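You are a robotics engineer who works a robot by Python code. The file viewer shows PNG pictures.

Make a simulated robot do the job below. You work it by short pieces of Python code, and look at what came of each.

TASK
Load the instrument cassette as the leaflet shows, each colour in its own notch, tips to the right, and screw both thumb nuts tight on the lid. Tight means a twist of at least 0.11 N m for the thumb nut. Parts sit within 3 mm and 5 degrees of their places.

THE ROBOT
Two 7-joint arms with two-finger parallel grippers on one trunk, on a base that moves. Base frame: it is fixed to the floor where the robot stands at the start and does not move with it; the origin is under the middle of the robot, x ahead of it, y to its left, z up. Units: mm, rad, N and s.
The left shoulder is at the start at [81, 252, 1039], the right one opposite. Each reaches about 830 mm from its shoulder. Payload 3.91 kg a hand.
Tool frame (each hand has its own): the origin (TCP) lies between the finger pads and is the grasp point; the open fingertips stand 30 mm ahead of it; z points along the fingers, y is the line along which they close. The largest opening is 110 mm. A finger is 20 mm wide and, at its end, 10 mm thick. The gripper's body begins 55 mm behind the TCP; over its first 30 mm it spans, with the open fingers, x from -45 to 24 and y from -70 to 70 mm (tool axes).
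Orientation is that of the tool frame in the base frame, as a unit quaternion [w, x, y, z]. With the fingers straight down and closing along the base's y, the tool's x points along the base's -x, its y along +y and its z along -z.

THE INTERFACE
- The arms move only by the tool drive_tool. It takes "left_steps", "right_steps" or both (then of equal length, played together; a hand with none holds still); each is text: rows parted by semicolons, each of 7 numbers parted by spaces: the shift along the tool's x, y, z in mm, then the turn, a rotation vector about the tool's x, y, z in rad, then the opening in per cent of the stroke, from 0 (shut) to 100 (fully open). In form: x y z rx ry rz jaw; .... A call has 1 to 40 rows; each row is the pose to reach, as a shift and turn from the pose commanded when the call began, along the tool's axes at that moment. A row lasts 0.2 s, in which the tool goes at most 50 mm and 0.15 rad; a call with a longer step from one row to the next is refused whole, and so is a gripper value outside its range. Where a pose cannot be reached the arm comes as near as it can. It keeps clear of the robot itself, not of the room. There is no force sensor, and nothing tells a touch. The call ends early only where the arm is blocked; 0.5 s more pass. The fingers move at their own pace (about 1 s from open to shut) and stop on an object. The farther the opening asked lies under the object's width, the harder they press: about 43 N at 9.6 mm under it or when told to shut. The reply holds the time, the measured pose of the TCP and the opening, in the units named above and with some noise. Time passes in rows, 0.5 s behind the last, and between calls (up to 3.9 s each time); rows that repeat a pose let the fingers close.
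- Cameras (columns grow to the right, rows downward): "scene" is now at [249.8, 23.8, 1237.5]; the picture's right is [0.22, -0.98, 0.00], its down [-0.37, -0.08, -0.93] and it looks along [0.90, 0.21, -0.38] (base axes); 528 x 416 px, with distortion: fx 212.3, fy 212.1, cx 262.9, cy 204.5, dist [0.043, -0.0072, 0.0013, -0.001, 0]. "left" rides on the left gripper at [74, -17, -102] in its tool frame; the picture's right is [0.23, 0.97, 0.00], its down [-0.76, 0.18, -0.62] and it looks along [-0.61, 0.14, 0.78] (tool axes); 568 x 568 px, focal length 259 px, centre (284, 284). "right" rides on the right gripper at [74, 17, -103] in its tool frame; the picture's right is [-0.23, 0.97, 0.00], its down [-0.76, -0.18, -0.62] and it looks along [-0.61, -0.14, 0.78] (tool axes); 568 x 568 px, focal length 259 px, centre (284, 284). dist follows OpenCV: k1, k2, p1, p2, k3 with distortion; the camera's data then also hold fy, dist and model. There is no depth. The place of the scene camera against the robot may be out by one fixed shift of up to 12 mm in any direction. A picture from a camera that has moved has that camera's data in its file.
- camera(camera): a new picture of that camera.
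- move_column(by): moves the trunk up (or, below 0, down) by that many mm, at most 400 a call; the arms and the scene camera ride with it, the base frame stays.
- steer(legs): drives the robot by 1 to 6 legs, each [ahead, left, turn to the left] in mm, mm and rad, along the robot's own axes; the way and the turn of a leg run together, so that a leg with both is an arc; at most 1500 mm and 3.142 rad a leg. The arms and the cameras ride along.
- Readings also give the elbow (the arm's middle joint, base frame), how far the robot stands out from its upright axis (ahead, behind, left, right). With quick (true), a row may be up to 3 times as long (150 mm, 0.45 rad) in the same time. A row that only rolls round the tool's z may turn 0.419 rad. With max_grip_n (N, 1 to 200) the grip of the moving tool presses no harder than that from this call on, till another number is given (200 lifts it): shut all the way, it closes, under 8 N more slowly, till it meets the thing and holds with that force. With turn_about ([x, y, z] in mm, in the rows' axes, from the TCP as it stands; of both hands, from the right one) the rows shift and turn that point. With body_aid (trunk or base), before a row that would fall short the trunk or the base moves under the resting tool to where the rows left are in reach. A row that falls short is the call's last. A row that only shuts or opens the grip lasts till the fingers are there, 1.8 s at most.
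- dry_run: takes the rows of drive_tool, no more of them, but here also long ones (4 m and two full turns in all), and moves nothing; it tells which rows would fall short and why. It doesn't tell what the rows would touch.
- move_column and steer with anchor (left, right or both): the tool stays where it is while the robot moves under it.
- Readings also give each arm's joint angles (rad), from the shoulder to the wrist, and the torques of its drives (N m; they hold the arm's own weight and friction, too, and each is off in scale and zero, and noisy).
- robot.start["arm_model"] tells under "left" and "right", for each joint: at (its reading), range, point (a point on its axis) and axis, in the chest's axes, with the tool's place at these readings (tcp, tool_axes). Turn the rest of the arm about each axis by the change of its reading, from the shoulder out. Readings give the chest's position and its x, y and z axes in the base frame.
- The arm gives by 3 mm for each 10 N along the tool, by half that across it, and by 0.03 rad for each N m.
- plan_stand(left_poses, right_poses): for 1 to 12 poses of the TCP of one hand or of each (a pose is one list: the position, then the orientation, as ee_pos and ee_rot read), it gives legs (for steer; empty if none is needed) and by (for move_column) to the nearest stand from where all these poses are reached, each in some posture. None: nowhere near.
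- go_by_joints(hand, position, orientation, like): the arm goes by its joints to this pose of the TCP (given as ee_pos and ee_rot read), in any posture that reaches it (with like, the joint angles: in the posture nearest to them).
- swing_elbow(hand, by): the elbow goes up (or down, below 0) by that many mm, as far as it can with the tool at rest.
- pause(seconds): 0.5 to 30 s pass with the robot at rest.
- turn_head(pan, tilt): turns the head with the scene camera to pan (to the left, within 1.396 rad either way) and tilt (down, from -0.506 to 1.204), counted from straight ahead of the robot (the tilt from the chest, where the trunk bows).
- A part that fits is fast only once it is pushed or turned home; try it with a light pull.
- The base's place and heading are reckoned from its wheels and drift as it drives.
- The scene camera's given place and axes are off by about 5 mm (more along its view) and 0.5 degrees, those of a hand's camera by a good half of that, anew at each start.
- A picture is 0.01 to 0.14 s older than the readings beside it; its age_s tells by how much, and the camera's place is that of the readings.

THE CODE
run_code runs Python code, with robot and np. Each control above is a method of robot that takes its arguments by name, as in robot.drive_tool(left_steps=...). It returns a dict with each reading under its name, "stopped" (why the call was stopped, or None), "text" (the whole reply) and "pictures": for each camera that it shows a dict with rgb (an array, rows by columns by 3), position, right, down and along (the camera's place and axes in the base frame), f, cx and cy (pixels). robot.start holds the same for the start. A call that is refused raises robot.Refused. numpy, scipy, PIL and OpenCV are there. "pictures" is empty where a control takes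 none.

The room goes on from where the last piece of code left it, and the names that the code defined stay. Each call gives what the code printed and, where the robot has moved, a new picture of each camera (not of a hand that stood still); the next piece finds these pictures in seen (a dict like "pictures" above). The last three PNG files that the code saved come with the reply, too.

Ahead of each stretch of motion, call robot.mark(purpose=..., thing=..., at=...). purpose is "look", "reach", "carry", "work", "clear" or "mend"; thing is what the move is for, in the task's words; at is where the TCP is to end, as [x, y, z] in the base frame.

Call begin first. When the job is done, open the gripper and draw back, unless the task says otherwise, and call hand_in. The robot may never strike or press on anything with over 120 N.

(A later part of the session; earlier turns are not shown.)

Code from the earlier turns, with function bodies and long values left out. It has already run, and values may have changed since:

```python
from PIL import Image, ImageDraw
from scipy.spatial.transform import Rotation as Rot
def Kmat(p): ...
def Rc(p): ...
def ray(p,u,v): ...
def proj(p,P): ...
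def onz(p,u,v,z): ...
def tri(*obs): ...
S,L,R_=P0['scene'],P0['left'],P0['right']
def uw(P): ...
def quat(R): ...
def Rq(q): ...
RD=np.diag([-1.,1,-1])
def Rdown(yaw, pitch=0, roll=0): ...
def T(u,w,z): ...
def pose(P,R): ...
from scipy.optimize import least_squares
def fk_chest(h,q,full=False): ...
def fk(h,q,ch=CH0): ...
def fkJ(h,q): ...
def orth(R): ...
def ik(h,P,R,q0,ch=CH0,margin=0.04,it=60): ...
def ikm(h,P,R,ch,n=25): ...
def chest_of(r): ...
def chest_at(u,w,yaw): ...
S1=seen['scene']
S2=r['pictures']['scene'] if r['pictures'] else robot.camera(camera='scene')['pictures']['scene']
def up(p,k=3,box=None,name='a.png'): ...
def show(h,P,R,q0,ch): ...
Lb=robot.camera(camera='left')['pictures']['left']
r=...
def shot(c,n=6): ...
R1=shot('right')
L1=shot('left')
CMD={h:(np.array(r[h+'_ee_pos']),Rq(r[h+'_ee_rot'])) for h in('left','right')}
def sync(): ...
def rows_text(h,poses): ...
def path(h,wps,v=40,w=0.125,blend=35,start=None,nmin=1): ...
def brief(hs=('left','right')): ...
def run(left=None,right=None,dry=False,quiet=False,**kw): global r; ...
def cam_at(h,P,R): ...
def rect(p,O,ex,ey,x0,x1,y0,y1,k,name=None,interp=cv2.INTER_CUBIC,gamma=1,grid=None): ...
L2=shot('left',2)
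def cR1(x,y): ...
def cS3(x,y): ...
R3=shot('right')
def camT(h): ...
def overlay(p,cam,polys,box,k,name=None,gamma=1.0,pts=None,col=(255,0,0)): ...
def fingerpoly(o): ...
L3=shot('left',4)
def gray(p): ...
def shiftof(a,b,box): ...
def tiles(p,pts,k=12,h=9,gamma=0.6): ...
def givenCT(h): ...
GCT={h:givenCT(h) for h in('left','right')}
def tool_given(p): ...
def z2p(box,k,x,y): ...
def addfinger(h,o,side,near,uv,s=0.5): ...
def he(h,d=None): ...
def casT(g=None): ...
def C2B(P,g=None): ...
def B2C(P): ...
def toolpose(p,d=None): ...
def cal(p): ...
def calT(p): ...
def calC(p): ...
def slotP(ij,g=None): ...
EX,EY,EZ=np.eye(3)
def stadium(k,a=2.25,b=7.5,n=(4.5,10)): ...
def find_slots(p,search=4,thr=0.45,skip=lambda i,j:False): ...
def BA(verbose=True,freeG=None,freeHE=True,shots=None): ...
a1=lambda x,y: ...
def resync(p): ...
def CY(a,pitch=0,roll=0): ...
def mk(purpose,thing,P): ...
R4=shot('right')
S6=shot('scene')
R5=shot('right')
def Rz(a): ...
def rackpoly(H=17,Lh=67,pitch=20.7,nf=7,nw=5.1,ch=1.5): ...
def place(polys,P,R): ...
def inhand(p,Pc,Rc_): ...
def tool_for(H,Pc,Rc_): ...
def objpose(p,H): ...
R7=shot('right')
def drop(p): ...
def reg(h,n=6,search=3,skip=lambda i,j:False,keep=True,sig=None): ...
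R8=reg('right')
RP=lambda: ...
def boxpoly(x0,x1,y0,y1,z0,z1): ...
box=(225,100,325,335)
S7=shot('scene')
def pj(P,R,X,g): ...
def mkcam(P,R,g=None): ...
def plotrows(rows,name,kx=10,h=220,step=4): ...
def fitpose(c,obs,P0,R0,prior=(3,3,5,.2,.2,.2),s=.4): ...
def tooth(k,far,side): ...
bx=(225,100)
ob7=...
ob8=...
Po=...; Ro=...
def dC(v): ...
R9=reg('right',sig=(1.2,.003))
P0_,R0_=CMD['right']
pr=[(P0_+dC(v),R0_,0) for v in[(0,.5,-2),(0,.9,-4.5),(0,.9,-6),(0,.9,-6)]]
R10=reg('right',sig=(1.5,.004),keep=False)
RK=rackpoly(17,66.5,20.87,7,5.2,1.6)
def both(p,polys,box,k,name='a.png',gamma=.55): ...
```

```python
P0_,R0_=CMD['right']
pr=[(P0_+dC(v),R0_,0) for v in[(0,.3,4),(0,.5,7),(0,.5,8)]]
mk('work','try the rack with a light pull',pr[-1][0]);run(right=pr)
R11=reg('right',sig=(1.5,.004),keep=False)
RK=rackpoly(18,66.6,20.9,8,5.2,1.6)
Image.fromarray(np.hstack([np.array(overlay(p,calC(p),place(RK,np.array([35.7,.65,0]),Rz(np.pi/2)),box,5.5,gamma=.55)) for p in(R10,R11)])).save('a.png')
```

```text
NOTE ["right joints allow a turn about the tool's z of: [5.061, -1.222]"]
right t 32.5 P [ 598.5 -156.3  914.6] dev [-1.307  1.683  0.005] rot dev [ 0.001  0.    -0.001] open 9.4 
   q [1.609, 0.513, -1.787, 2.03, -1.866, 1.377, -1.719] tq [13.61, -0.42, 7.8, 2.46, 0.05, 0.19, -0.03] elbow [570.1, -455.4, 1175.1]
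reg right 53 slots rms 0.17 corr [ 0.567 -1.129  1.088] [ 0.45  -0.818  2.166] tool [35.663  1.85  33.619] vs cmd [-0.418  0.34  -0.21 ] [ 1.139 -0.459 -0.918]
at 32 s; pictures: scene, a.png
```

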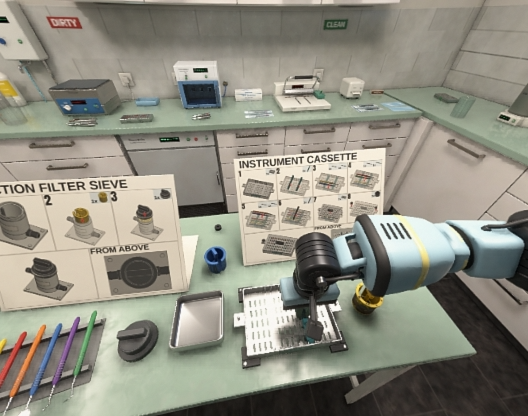

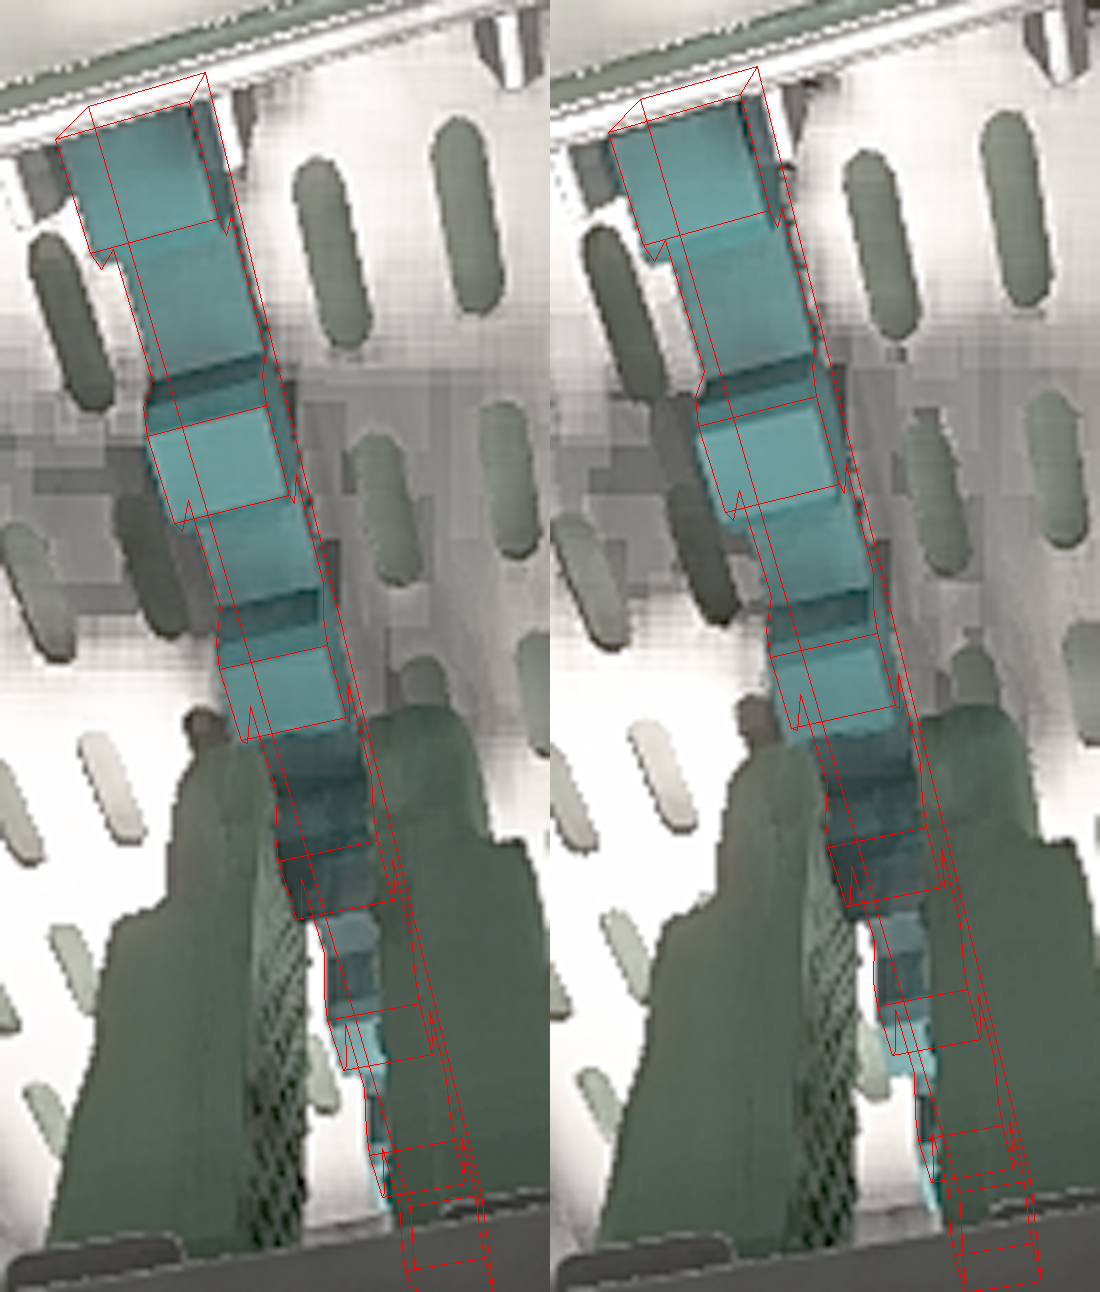

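```python
P0_,R0_=CMD['right']
pr=[(P0_+dC(v),R0_,0) for v in[(0,0,-3),(0,-.2,-7),(0,-.4,-10.5),(0,-.5,-12),(0,-.5,-12)]]
mk('work','press the rack home',pr[-1][0]);run(right=pr,max_grip_n=24)
R12=reg('right',sig=(1.5,.004),keep=False)
def rackprof(p,X,zt=18.):
    c=calC(p);im=rect(c,np.array([X,0.65,zt]),EY,-EX,-72,72,-1,2.5,10).astype(float);return (np.arange(-72,72,.1),[im[...,1].mean(0),im[...,0].mean(0)],str(c['position']))
plotrows([rackprof(p,35.7) for p in(R10,R11,R12)],'a.png',kx=11,h=240)
both(R12,place(RK,np.array([35.7,.65,0]),Rz(np.pi/2)),box,5.5,'b.png')
```

```text
NOTE ["right joints allow a turn about the tool's z of: [5.061, -1.222]"]
right t 33.5 P [ 599.2 -155.   912.2] dev [-0.113  3.063  9.605] rot dev [ 0.003  0.002 -0.001] open 9.4 
   q [1.602, 0.508, -1.787, 2.016, -1.868, 1.374, -1.728] tq [6.35, -0.23, 2.08, -0.48, -0.71, -0.85, -0.01] elbow [570.3, -453.6, 1170.9]
reg right 53 slots rms 0.17 corr [ 0.384  0.128 -0.299] [-0.695  0.224  1.761] tool [35.102  1.937 31.423] vs cmd [-0.979  0.926  9.594] [-1.069  0.485  0.432]
at 34 s; pictures: scene, a.png, b.png
```

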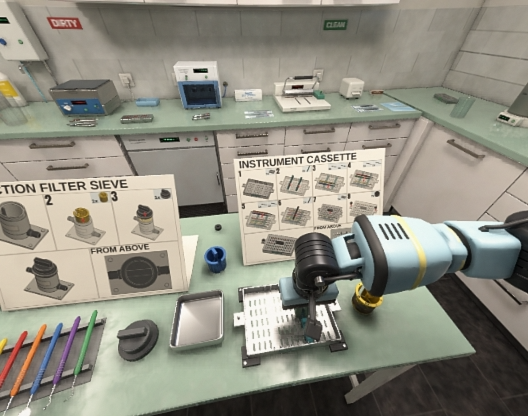

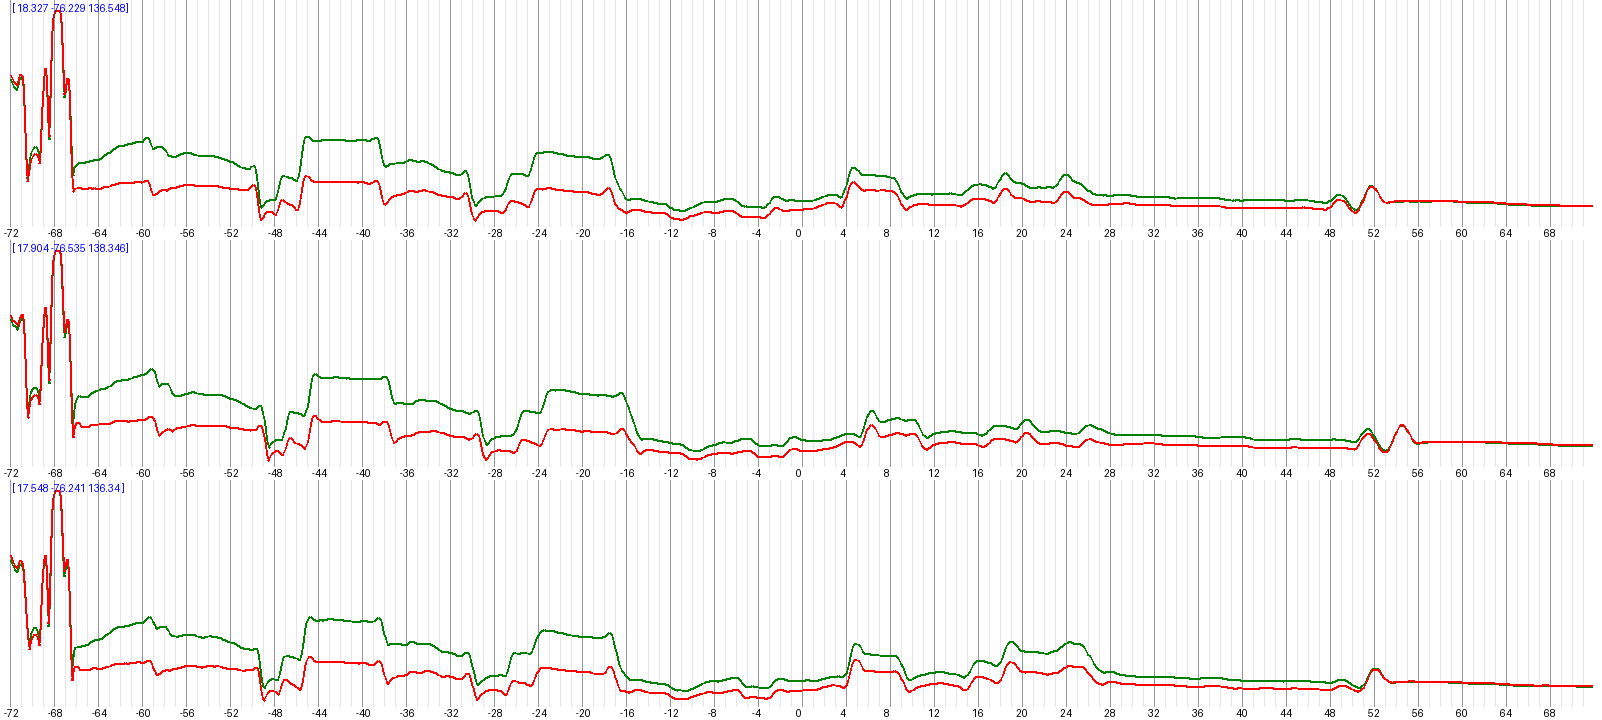

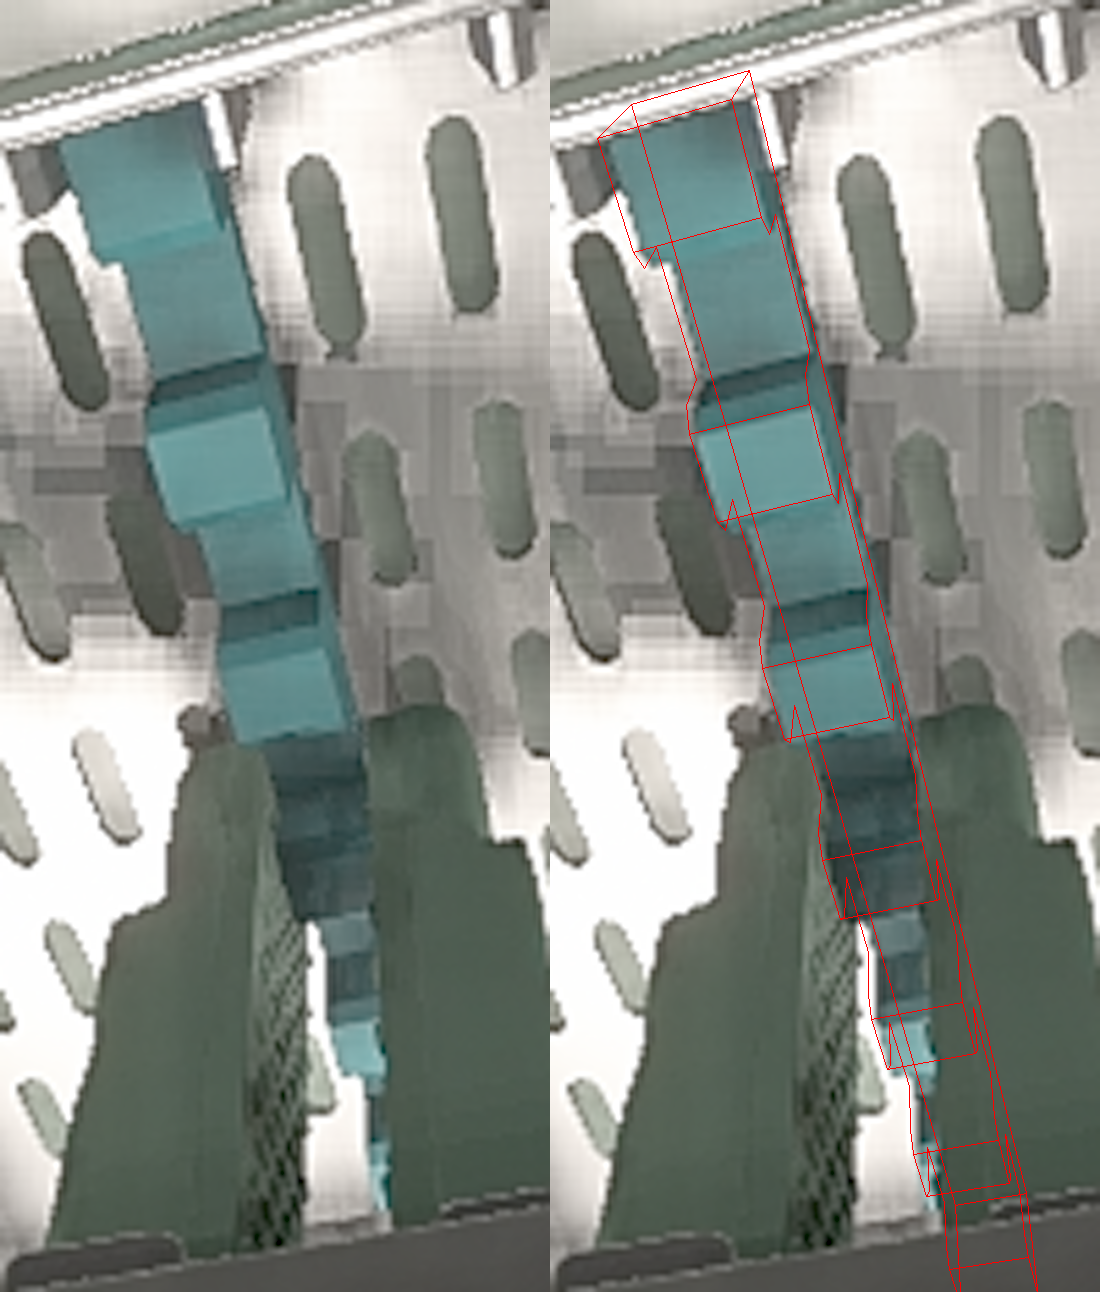

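```python
L4=shot('left');cL=calC(L4);print(cL['position'],B2C(toolpose(L4)[0]))
rect(cL,np.array([0,0,15.]),EX,EY,-960,-620,60,280,4,'a.png',grid=20)
rect(cL,np.array([0,0,-2.5]),EX,EY,-960,-620,60,280,4,'b.png',grid=20)
# suction leaflet corners from the head camera (two stands)
def cS(p):
    q=dict(p);o,R=casT();q['position']=B2C(p['position']);Rr=R.T@Rc(p);q['right'],q['down'],q['along']=Rr.T;return q
print('top left',tri((cS(S),*z2p((0,0),3,343,464)),(cS(S2),*z2p((0,0),3,219,410))))
print('bottom left',onz(cS(S),*z2p((0,0),3,290,797),4))
up(S1,6,(100,190,260,330),'c.png')
```

```text
[-680.771  -49.433  300.251] [-697.575   22.299  195.546]
top left (array([-649.401,  269.35 ,  261.077]), [1.9, 1.9])
bottom left [-652.36   114.789    4.   ]
at 34 s; pictures: a.png, b.png, c.png
```

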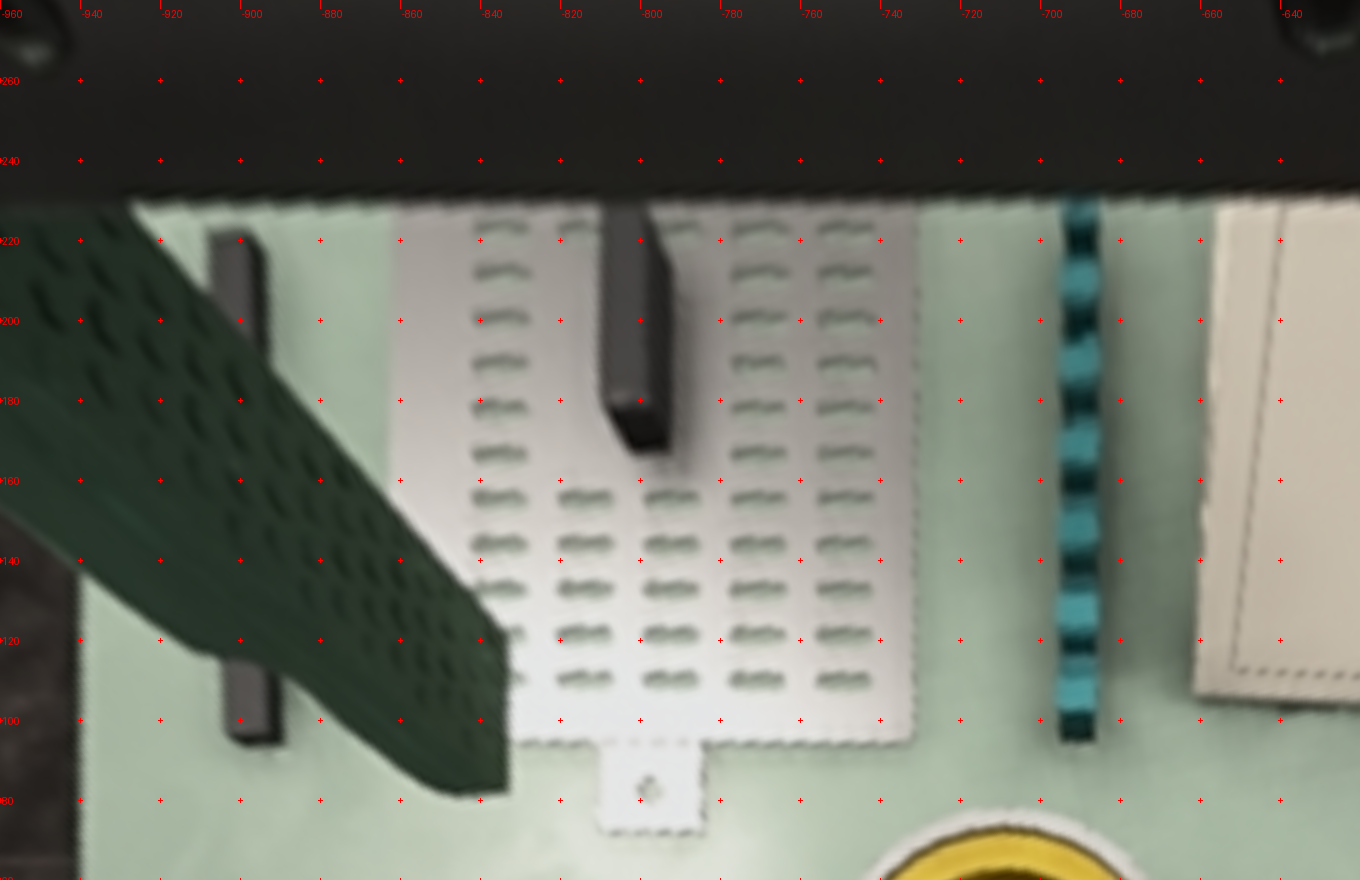

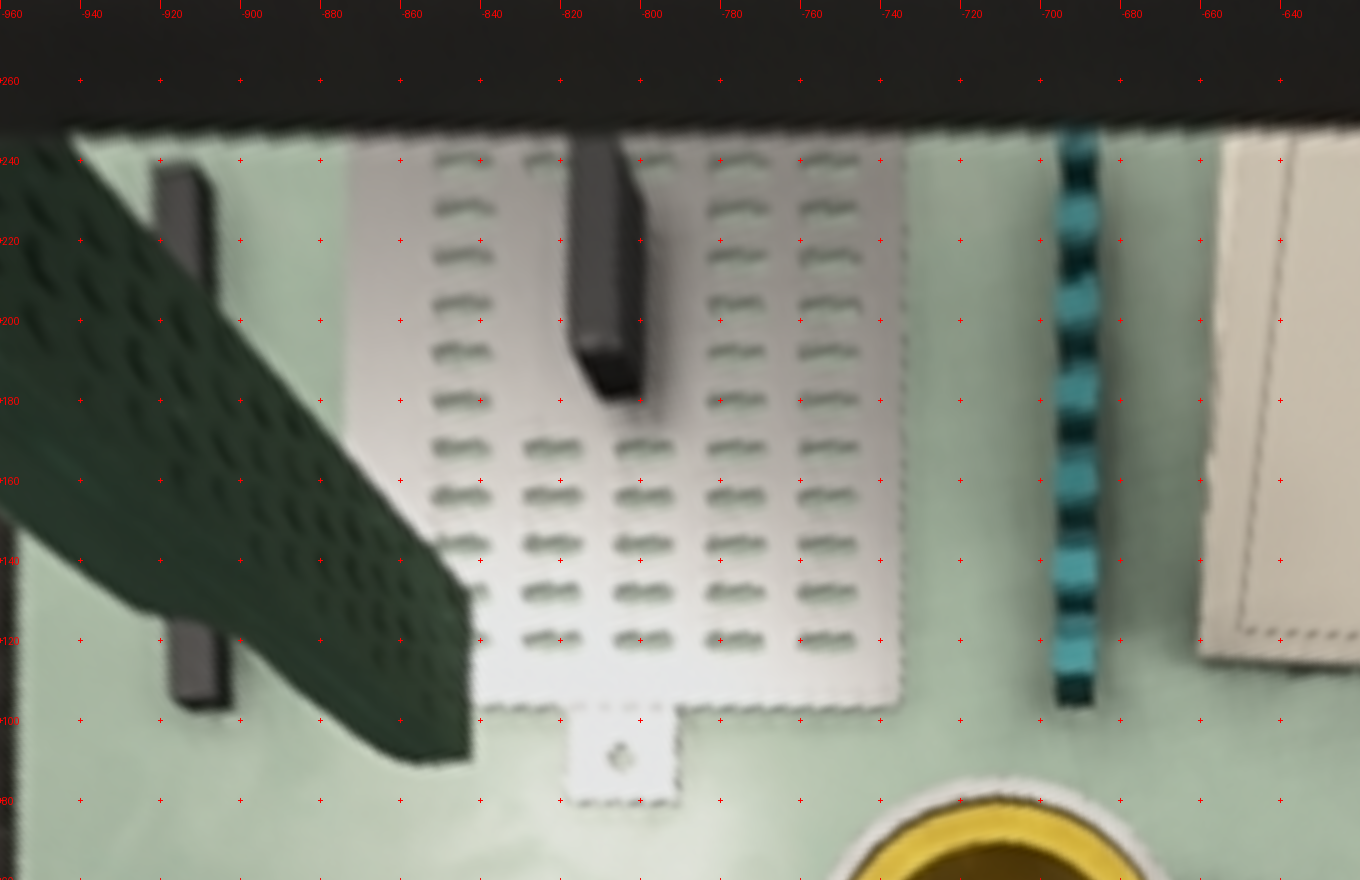

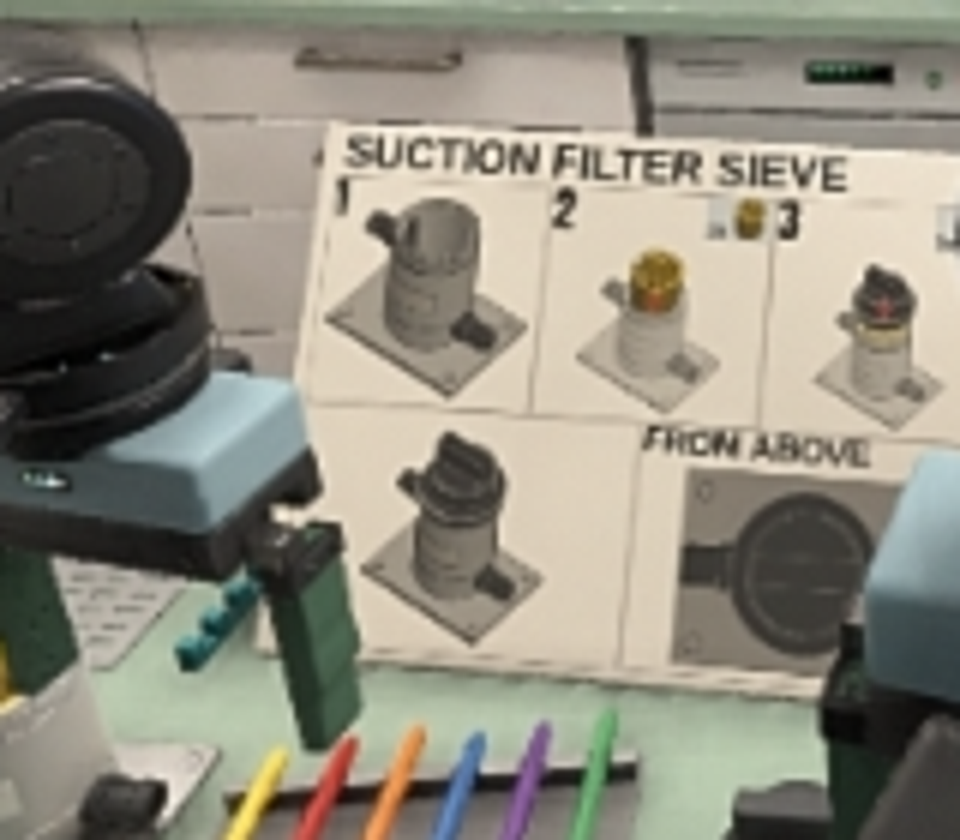

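```python
for p in(L,Lb):p['cam']='left'
cL0,cLb,cL1=calC(L),calC(Lb),calC(L1)
print('handle top',tri((cL1,*z2p((200,80),4.5,413,482)),(cL0,*z2p((0,0),2,876,578))))
print('rim centre',tri((cL1,*z2p((200,80),4.5,413,430)),(cL0,*z2p((0,0),2,862,552))))
for n,(x,y) in dict(rimfar=(400,626),rimnear=(425,232),rimL=(222,420),rimR=(603,440),hoseend=(720,470)).items():print(n,onz(cL1,*z2p((200,80),4.5,x,y),88))
for n,(x,y) in dict(p1=(165,22),p2=(718,186),p3=(583,562),p4=(120,455)).items():print(n,onz(cL1,*z2p((200,80),4.5,x,y),0))
# own hand outline over the head pictures
def handpoly(h,o=30):
    s=1 if h=='right' else -1
    return boxpoly(-24,24,-63,63,-120,-55)+boxpoly(-45,-24,-25,25,-110,-60)+boxpoly(62,112,s*17-26,s*17+26,-140,-85)
ims=[]
for p,rp_,bx_ in((S6,R4,(215,175,315,285)),(S7,R8,(255,215,355,345))):
    P,R=toolpose(rp_);ims.append(np.array(overlay(p,p,place(handpoly('right'),P,R),(bx_[0],bx_[1],bx_[0]+100,bx_[1]+130),8,gamma=.6)))
Image.fromarray(np.hstack(ims)).save('a.png')
P,R=tool_given(dict(R_,cam='right'));P1=np.array([364.3,39.3,1161.5])
overlay(S2,S2,place(handpoly('right'),P1,RD),(160,130,320,260),8,'b.png',gamma=.6);
```

```text
handle top (array([-702.834,   12.668,  106.483]), [0.1, 0.1])
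rim centre (array([-702.64 ,    9.721,   87.145]), [0.1, 0.1])
rimfar [-709.516   45.646   88.   ]
rimnear [-696.688  -20.39    88.   ]
rimL [-669.577   15.758   88.   ]
rimR [-735.789    3.109   88.   ]
hoseend [-758.142    3.023   88.   ]
p1 [-640.931  -33.053    0.   ]
p2 [-763.546  -33.385    0.   ]
p3 [-763.876   54.546    0.   ]
p4 [-640.897   55.963    0.   ]
at 34 s; pictures: a.png, b.png
```

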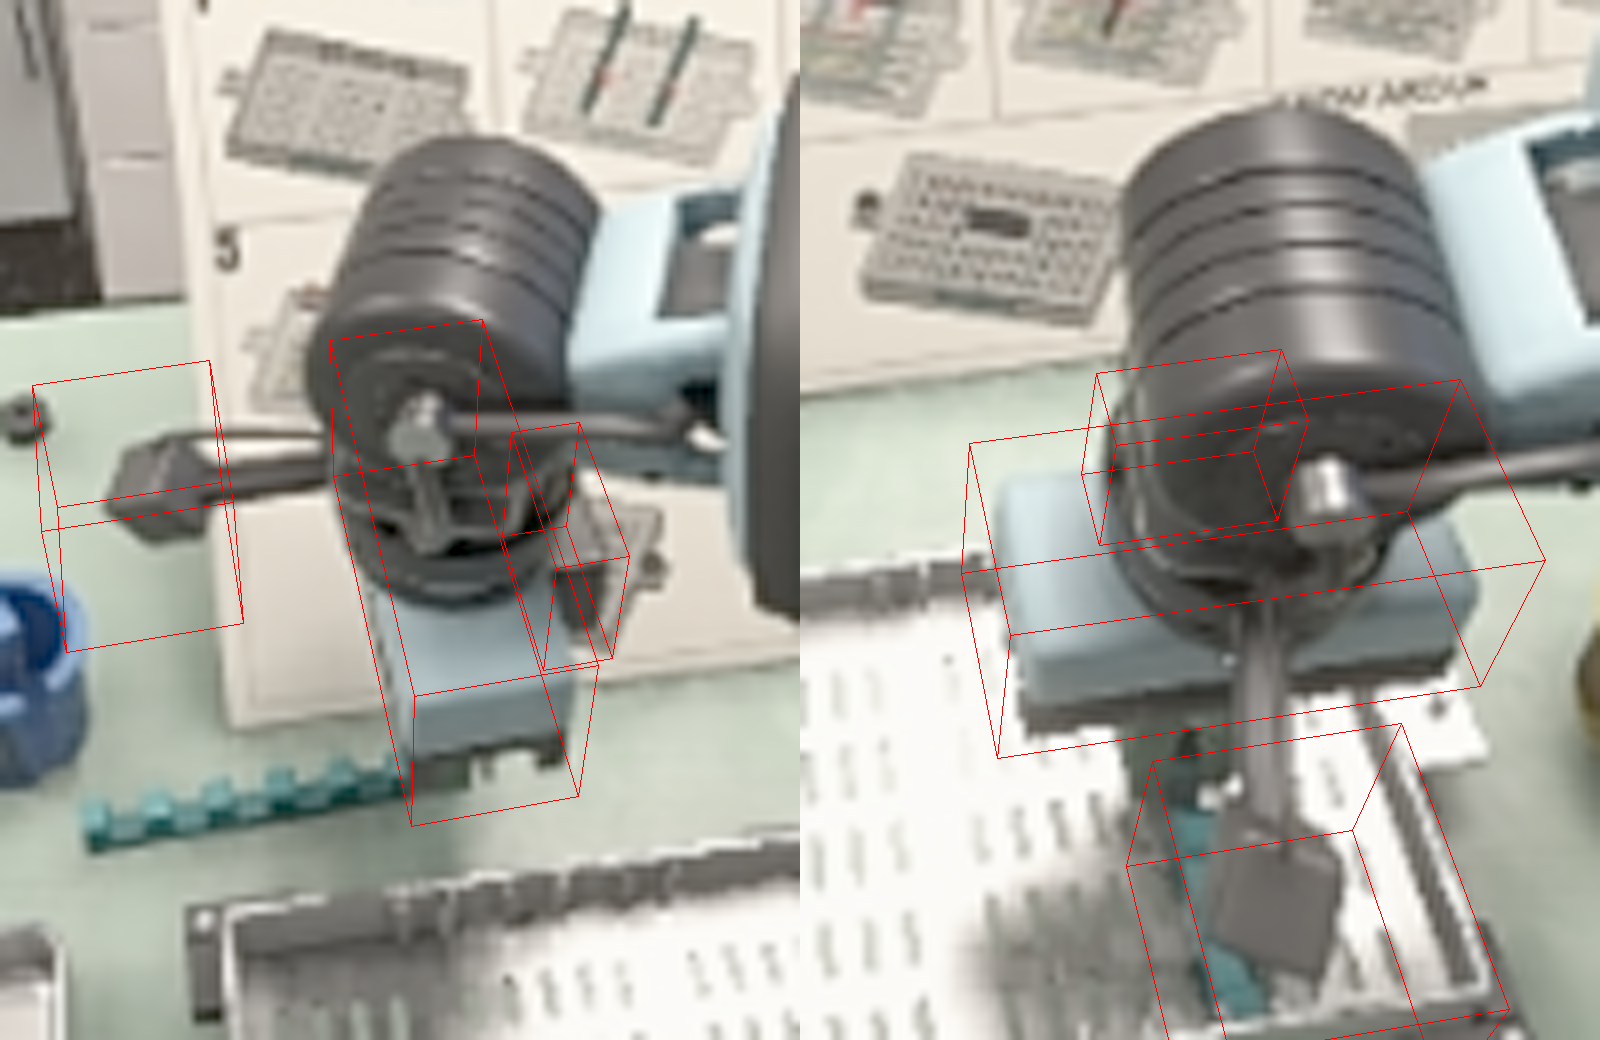

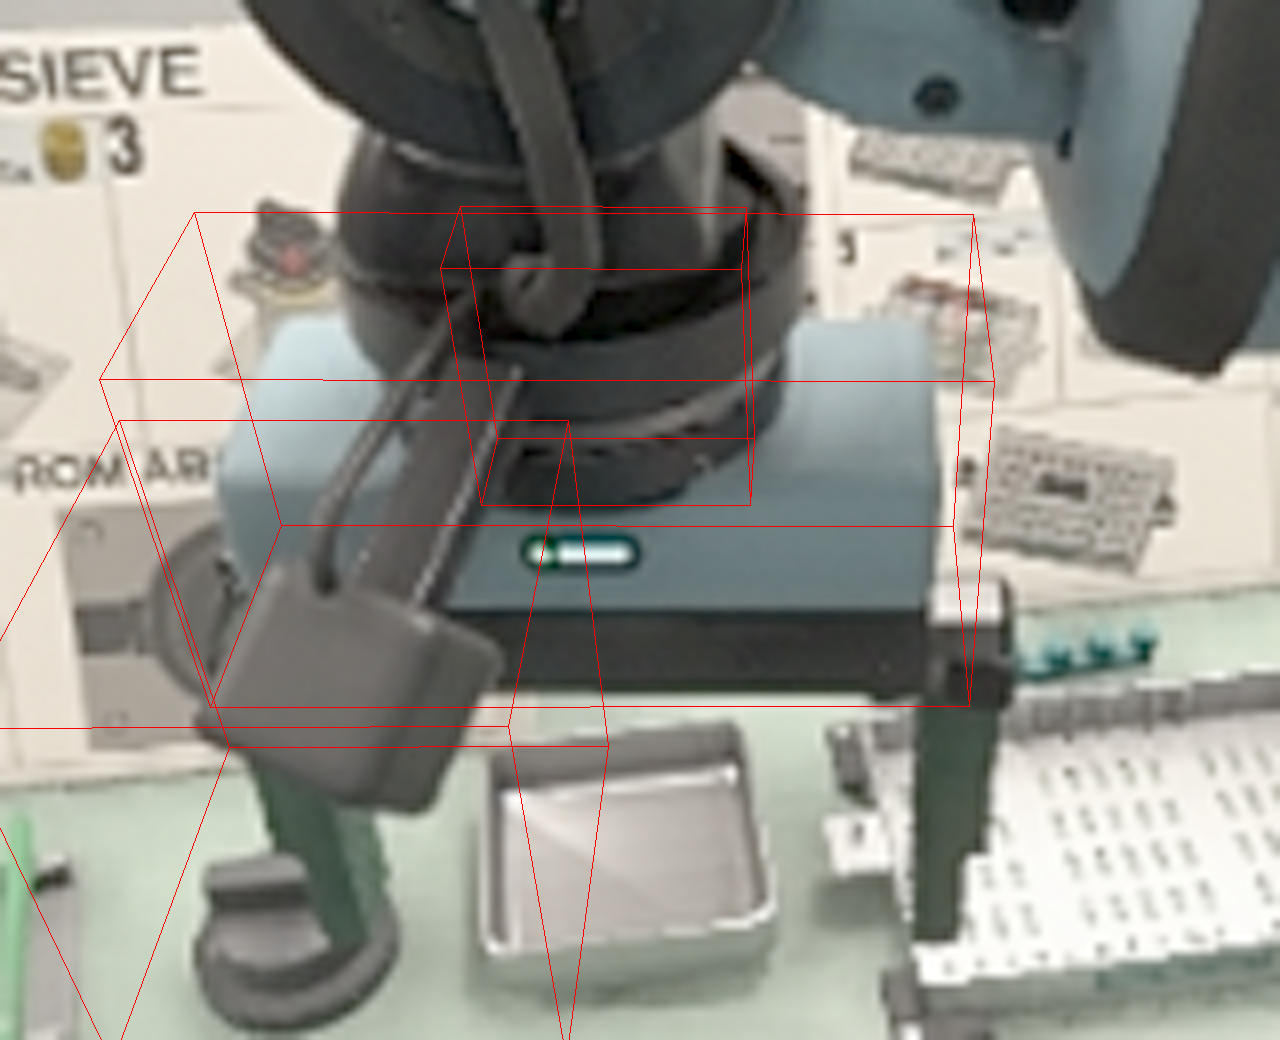

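```python
def CR(M):return casT()[1]@M   # rotation given in cassette axes -> base
def Rx(a):return Rot.from_euler('x',a).as_matrix()
def Ry(a):return Rot.from_euler('y',a).as_matrix()
def RT(yaw=0,pitch=0,roll=0):return CY(yaw,pitch,roll)
# parking pose of the right hand: camera looks at the cassette from its right
Rpark=Rot.from_rotvec(dC([0,0.85,0])).as_matrix()@RT(0.0,-0.05)
t,Rh=he('right');Ppark=C2B([265,-25,225])-Rpark@t
cp=mkcam(B2C(Ppark+Rpark@t),casT()[1].T@Rpark@Rh)
print('TCP',B2C(Ppark),'z axis',casT()[1].T@Rpark[:,2]);print(proj(cp,[(-98,-68,24),(-98,68,24),(98,-68,24),(98,68,24),(-36,68,24),(0,0,20),(113,0,35)]).round())
ch=chest_of(r);print(ik('right',Ppark,Rpark,r['right_joint angles'],ch))
resync(L4)
th=0.087;Rg=RT(-0.006,th);tip=C2B([-690.4,127.7,1.0]);Pg=tip-30*Rg[:,2];Ppre=Pg+[0,0,55]
pl=path('left',[(C2B([-693,85,160]),RT(0,.05),30),(Ppre,Rg,20)],v=30)
P0_,R0_=CMD['right']
pr=[(P0_+dC([0,.4,9.5]),R0_,0),(P0_+dC([0,.4,9.6]),R0_,22)]
pr2=path('right',[(P0_+[0,0,80],R0_,22),(C2B([110,25,135]),Rot.from_rotvec(dC([0,0.35,0])).as_matrix()@RT(0),22),(Ppark,Rpark,22)],start=pr[-1],w=.14)
run(right=pr+pr2,dry=True);run(left=pl,dry=True);print(len(pl),len(pr2))
```

```text
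TCP [194.182  47.619 140.51 ] z axis [-0.75  -0.05  -0.659]
[[355.  28.]
 [362. 157.]
 [220.  41.]
 [268. 215.]
 [338. 171.]
 [310. 118.]
 [243. 147.]]
(array([ 1.51 ,  1.112, -1.469,  1.735, -0.878,  1.175, -2.92 ]), 0.005018623816164664)
resync left [-1.659 -0.894 -4.388] [ 0.69   1.536 -0.96 ]
12 rows: every row is in reach
8 rows: every row is in reach
8 10
at 34 s; pictures: scene
```

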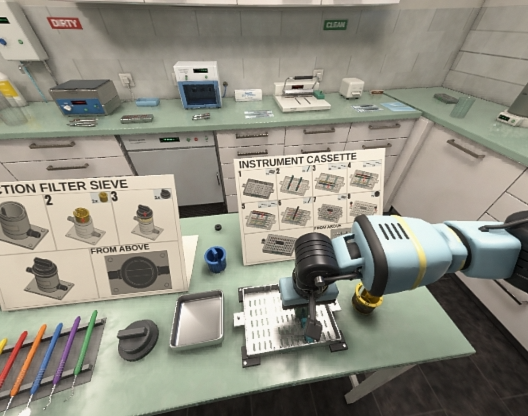

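```python
for p in(R1,R3,R4,R5,R7,R8,R9,R10,R11,R12,L1,L2,L3,L4):
    h=p['cam'];P,R=tool_given(p);rr=p['r'];Pe=np.array(rr[h+'_ee_pos']);Pf,Rf,_=fk(h,rr[h+'_joint angles'],chest_of(rr))
    print(h,rr['time'],'fit-cam',p.get('d',np.zeros(6))[:3].round(1),'ee-cam',(Pe-P).round(1),'fk-cam',(Pf-P).round(1),'rot ee',(1e3*Rot.from_matrix(Rq(rr[h+'_ee_rot'])@R.T).as_rotvec()).round(1),'fit',(1e3*p.get('d',np.zeros(6))[3:]).round(1),P.round(1),rr['chest axes'][2][0],rr['chest position'])
```

```text
right 11.1 fit-cam [ 0.3 -0.8 -0.5] ee-cam [-0.1  1.8  2.4] fk-cam [-0.3  0.6  1.8] rot ee [-1.1 -0.6  0.6] fit [-1.7 -0.9 -0.5] [ 607.9  -26.8 1160.4] 0.2233 [249.0, -69.9, 1242.3]
right 17.2 fit-cam [-0.4  0.  -0.3] ee-cam [-1.5  0.7  0.7] fk-cam [-0.2  1.6  0.8] rot ee [-0.4 -1.5  1.5] fit [ 0.1 -0.2 -1. ] [697.7 -84.7 964.8] 0.2285 [250.0, -68.7, 1241.5]
right 19.1 fit-cam [-0.   0.4  0.3] ee-cam [-0.7  0.9  0.2] fk-cam [0.5 1.7 1.3] rot ee [-1.2  1.4 -0.4] fit [-0.4  0.8  0.1] [701.7 -82.  927.3] 0.2301 [250.1, -68.6, 1241.0]
right 21.5 fit-cam [ 0.8 -0.2 -0.3] ee-cam [-1.   2.1 -0.4] fk-cam [1.  2.  0.5] rot ee [ 0.1 -1.3  3. ] fit [-0.1  0.2  1.1] [694.5 -29.4 911.2] 0.2281 [249.8, -68.7, 1241.5]
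right 26.4 fit-cam [-0.3  0.3  0.5] ee-cam [0.3 2.4 0.9] fk-cam [-0.5  1.7  1.4] rot ee [ 0.3 -1.3 -0.5] fit [0.9 0.8 0.1] [ 600.4 -157.9  942.4] 0.2282 [249.9, -68.6, 1241.5]
right 28.4 fit-cam [-0.7 -1.6  0.3] ee-cam [-1.2 -0.2 -0.3] fk-cam [-0.   0.6 -0.2] rot ee [-0.6  1.7  0.7] fit [-1.8  0.3  2.8] [ 601.4 -155.1  923.8] 0.2234 [247.4, -68.4, 1240.9]
right 30.5 fit-cam [ 1.5 -0.1  0.7] ee-cam [1.  1.3 0.5] fk-cam [0.1 2.  0.2] rot ee [ 2.8 -0.8  0.9] fit [0.5 0.1 0.1] [ 598.5 -157.5  913.5] 0.2265 [249.3, -68.0, 1241.2]
right 31.4 fit-cam [ 0.6  0.2 -0.6] ee-cam [-0.4  2.6  0.3] fk-cam [-0.8  1.5 -0.3] rot ee [-0.7 -1.4  0.5] fit [-1.2 -0.3  0.1] [ 599.4 -157.8  912.8] 0.2245 [248.4, -69.6, 1241.8]
right 32.5 fit-cam [ 0.6 -1.1  1.1] ee-cam [-1.   0.1  1.3] fk-cam [-1.7 -0.5  2. ] rot ee [2.  0.5 2.2] fit [ 0.4 -0.8  2.2] [ 599.5 -156.4  913.3] 0.2257 [248.0, -69.3, 1242.4]
right 33.5 fit-cam [ 0.4  0.1 -0.3] ee-cam [-0.5  2.1 -0.3] fk-cam [-0.   2.5 -0. ] rot ee [2.1 1.4 0.5] fit [-0.7  0.2  1.8] [ 599.7 -157.1  912.5] 0.2237 [247.3, -68.1, 1242.1]
left 11.1 fit-cam [0. 0. 0.] ee-cam [-0.5 -0.6  2.4] fk-cam [-0.7 -2.   2. ] rot ee [-0.3 -1.6 -0.4] fit [0. 0. 0.] [ 506.3  571.2 1078.3] 0.2233 [249.0, -69.9, 1242.3]
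left 13.2 fit-cam [0. 0. 0.] ee-cam [-0.   0.3  0.1] fk-cam [-0.2  0.2  0.1] rot ee [-0.  -0.1  2.7] fit [0. 0. 0.] [ 505.   570.2 1080.6] 0.2284 [249.8, -68.6, 1241.5]
left 17.2 fit-cam [0. 0. 0.] ee-cam [-0.1  0.3  0.1] fk-cam [-0.2  0.5  0.3] rot ee [-0.1 -0.6  2.6] fit [0. 0. 0.] [ 505.2  570.2 1080.4] 0.2285 [250.0, -68.7, 1241.5]
left 33.5 fit-cam [0. 0. 0.] ee-cam [0.1 0.5 2.5] fk-cam [-0.   1.7  3. ] rot ee [-0.7 -1.5  1. ] fit [0. 0. 0.] [ 504.1  569.7 1076.3] 0.2237 [247.3, -68.1, 1242.1]
at 34 s; pictures: none, as the robot has not moved
```

```python
def tool_given(p):
    h=p['cam'];t,R=GCT[h];Rt=Rc(p)@R.T;P=p['position']-Rt@t
    if 'r' in p and p['r'] is not None:
        rr=p['r'];Pe=np.array(rr[h+'_ee_pos']);Re=Rq(rr[h+'_ee_rot']);return (P+Pe)/2,orth(Rt+Re)
    return P,Rt
old=casT();R9['sig']=(1.2,.003)
BA();print(casT()[0]-old[0])
CMD['left']=toolpose(L3)
Rg=RT(-0.006,th);tip=C2B([-690.4,127.7,1.0]);Pg=tip-30*Rg[:,2];Ppre=Pg+[0,0,55]
pl=path('left',[(C2B([-693,85,160]),RT(0,.05),30),(Ppre,Rg,20)],v=30)
mk('clear','rack in the right guides',pr[-1][0]);run(right=pr,quiet=True)
pr2=path('right',[(CMD['right'][0]+[0,0,70],R0_,22),(C2B([110,25,135]),Rot.from_rotvec(dC([0,0.35,0])).as_matrix()@RT(0),22),(Ppark,Rpark,22)],w=.14)
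mk('reach','second rack',Ppre);run(left=pl,right=pr2)
R13=reg('right',search=4,sig=(1.,.003));L5=shot('left')
up(R13,4,(170,0,420,240),'a.png');up(L5,2.4,(0,0,568,400),'b.png')
rect(calC(L5),np.array([0,0,15.]),EX,EY,-730,-640,85,245,7,'c.png',grid=10);print(calC(L5)['position'],B2C(toolpose(L5)[0]))
```

```text
{'hw': (9.258, 0.13), 'do': (0.489, 0.21), 'tz': (30.145, 0.39), 'sx': (23.474, 0.54), 'sz': (-63.028, 0.68), 's1': (45.083, 0.48), 's2': (24.728, 0.27), 'cx': (592.168, 0.39), 'cy': (-121.78, 0.39), 'cz': (881.175, 0.71), 'cyaw': (0.159, 0.0), 'px': (11.912, 0.03), 'py': (22.817, 0.06), 'y0': (-5.0, 0.01), 'du': (-0.407, 0.22), 'dv': (-0.466, 0.28), 'f': (258.373, 0.62)}
left [-1.834  0.667 -2.468] [-1.451  3.067 -3.916] sd [0.453 0.319 0.712]
right [ 4.174 -0.189 -3.069] [-0.749 -3.697  3.416] sd [0.446 0.294 0.704]
  shot right 11.1 [ 0.13  -0.84  -1.161] [-0.944 -0.507 -0.573]
  shot right 17.2 [-0.128  0.353 -0.41 ] [ 0.169 -0.202 -1.47 ]
  shot right 19.1 [-0.094  0.66   0.297] [-0.192  0.531  0.317]
  shot right 21.5 [ 0.846 -0.508  0.057] [-0.519  0.534  0.77 ]
  shot right 26.4 [-0.779 -0.094  0.222] [0.639 1.043 0.509]
  shot right 28.4 [-0.411 -0.727  0.625] [-1.4   -0.613  2.708]
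  shot right 30.5 [0.695 0.031 0.608] [-0.372  0.206 -0.049]
{'g': 0.46, 'he': 0.82, 'tool': 0.38, 's0': 0.19, 's1': 0.16, 's2': 0.22, 's3': 0.32, 's4': 0.33, 's5': 0.15, 's6': 0.14}
[-0.434  0.817  0.409]
NOTE ["right joints allow a turn about the tool's z of: [5.061, -1.222]"]
NOTE ["left joints allow a turn about the tool's z of: [2.967, -2.967]", "right joints allow a turn about the tool's z of: [6.283, -0.175]"]
left t 36.9 P [607.1 579.1 964.2] dev [ 0.852 -0.635 -2.862] rot dev [0.005 0.001 0.003] open 21.7 
   q [1.073, 1.548, -1.079, 1.461, 1.571, -1.251, 0.058] tq [7.3, 13.51, 8.41, 0.33, -0.13, 0.02, 0.03] elbow [299.0, 516.7, 1225.0]
right t 36.9 P [ 671.4 -306.2 1019.9] dev [ 1.027  0.586 -1.376] rot dev [0.006 0.    0.003] open 24.1 
   q [1.45, 1.11, -1.389, 1.738, -0.902, 1.196, -2.904] tq [11.52, 3.07, 8.49, 1.0, 0.8, 0.05, -0.03] elbow [439.9, -606.5, 1179.9]
reg right 40 slots rms 0.18 corr [-0.247 -0.323 -0.707] [-2.374 -0.117 -0.906] tool [195.695  48.65  138.386] vs cmd [ 0.632  0.757 -1.715] [0.713 3.763 0.979]
[-672.864   45.368  180.852] [-689.569  126.285   82.535]
at 37 s; pictures: scene, right, left, a.png, b.png, c.png
```

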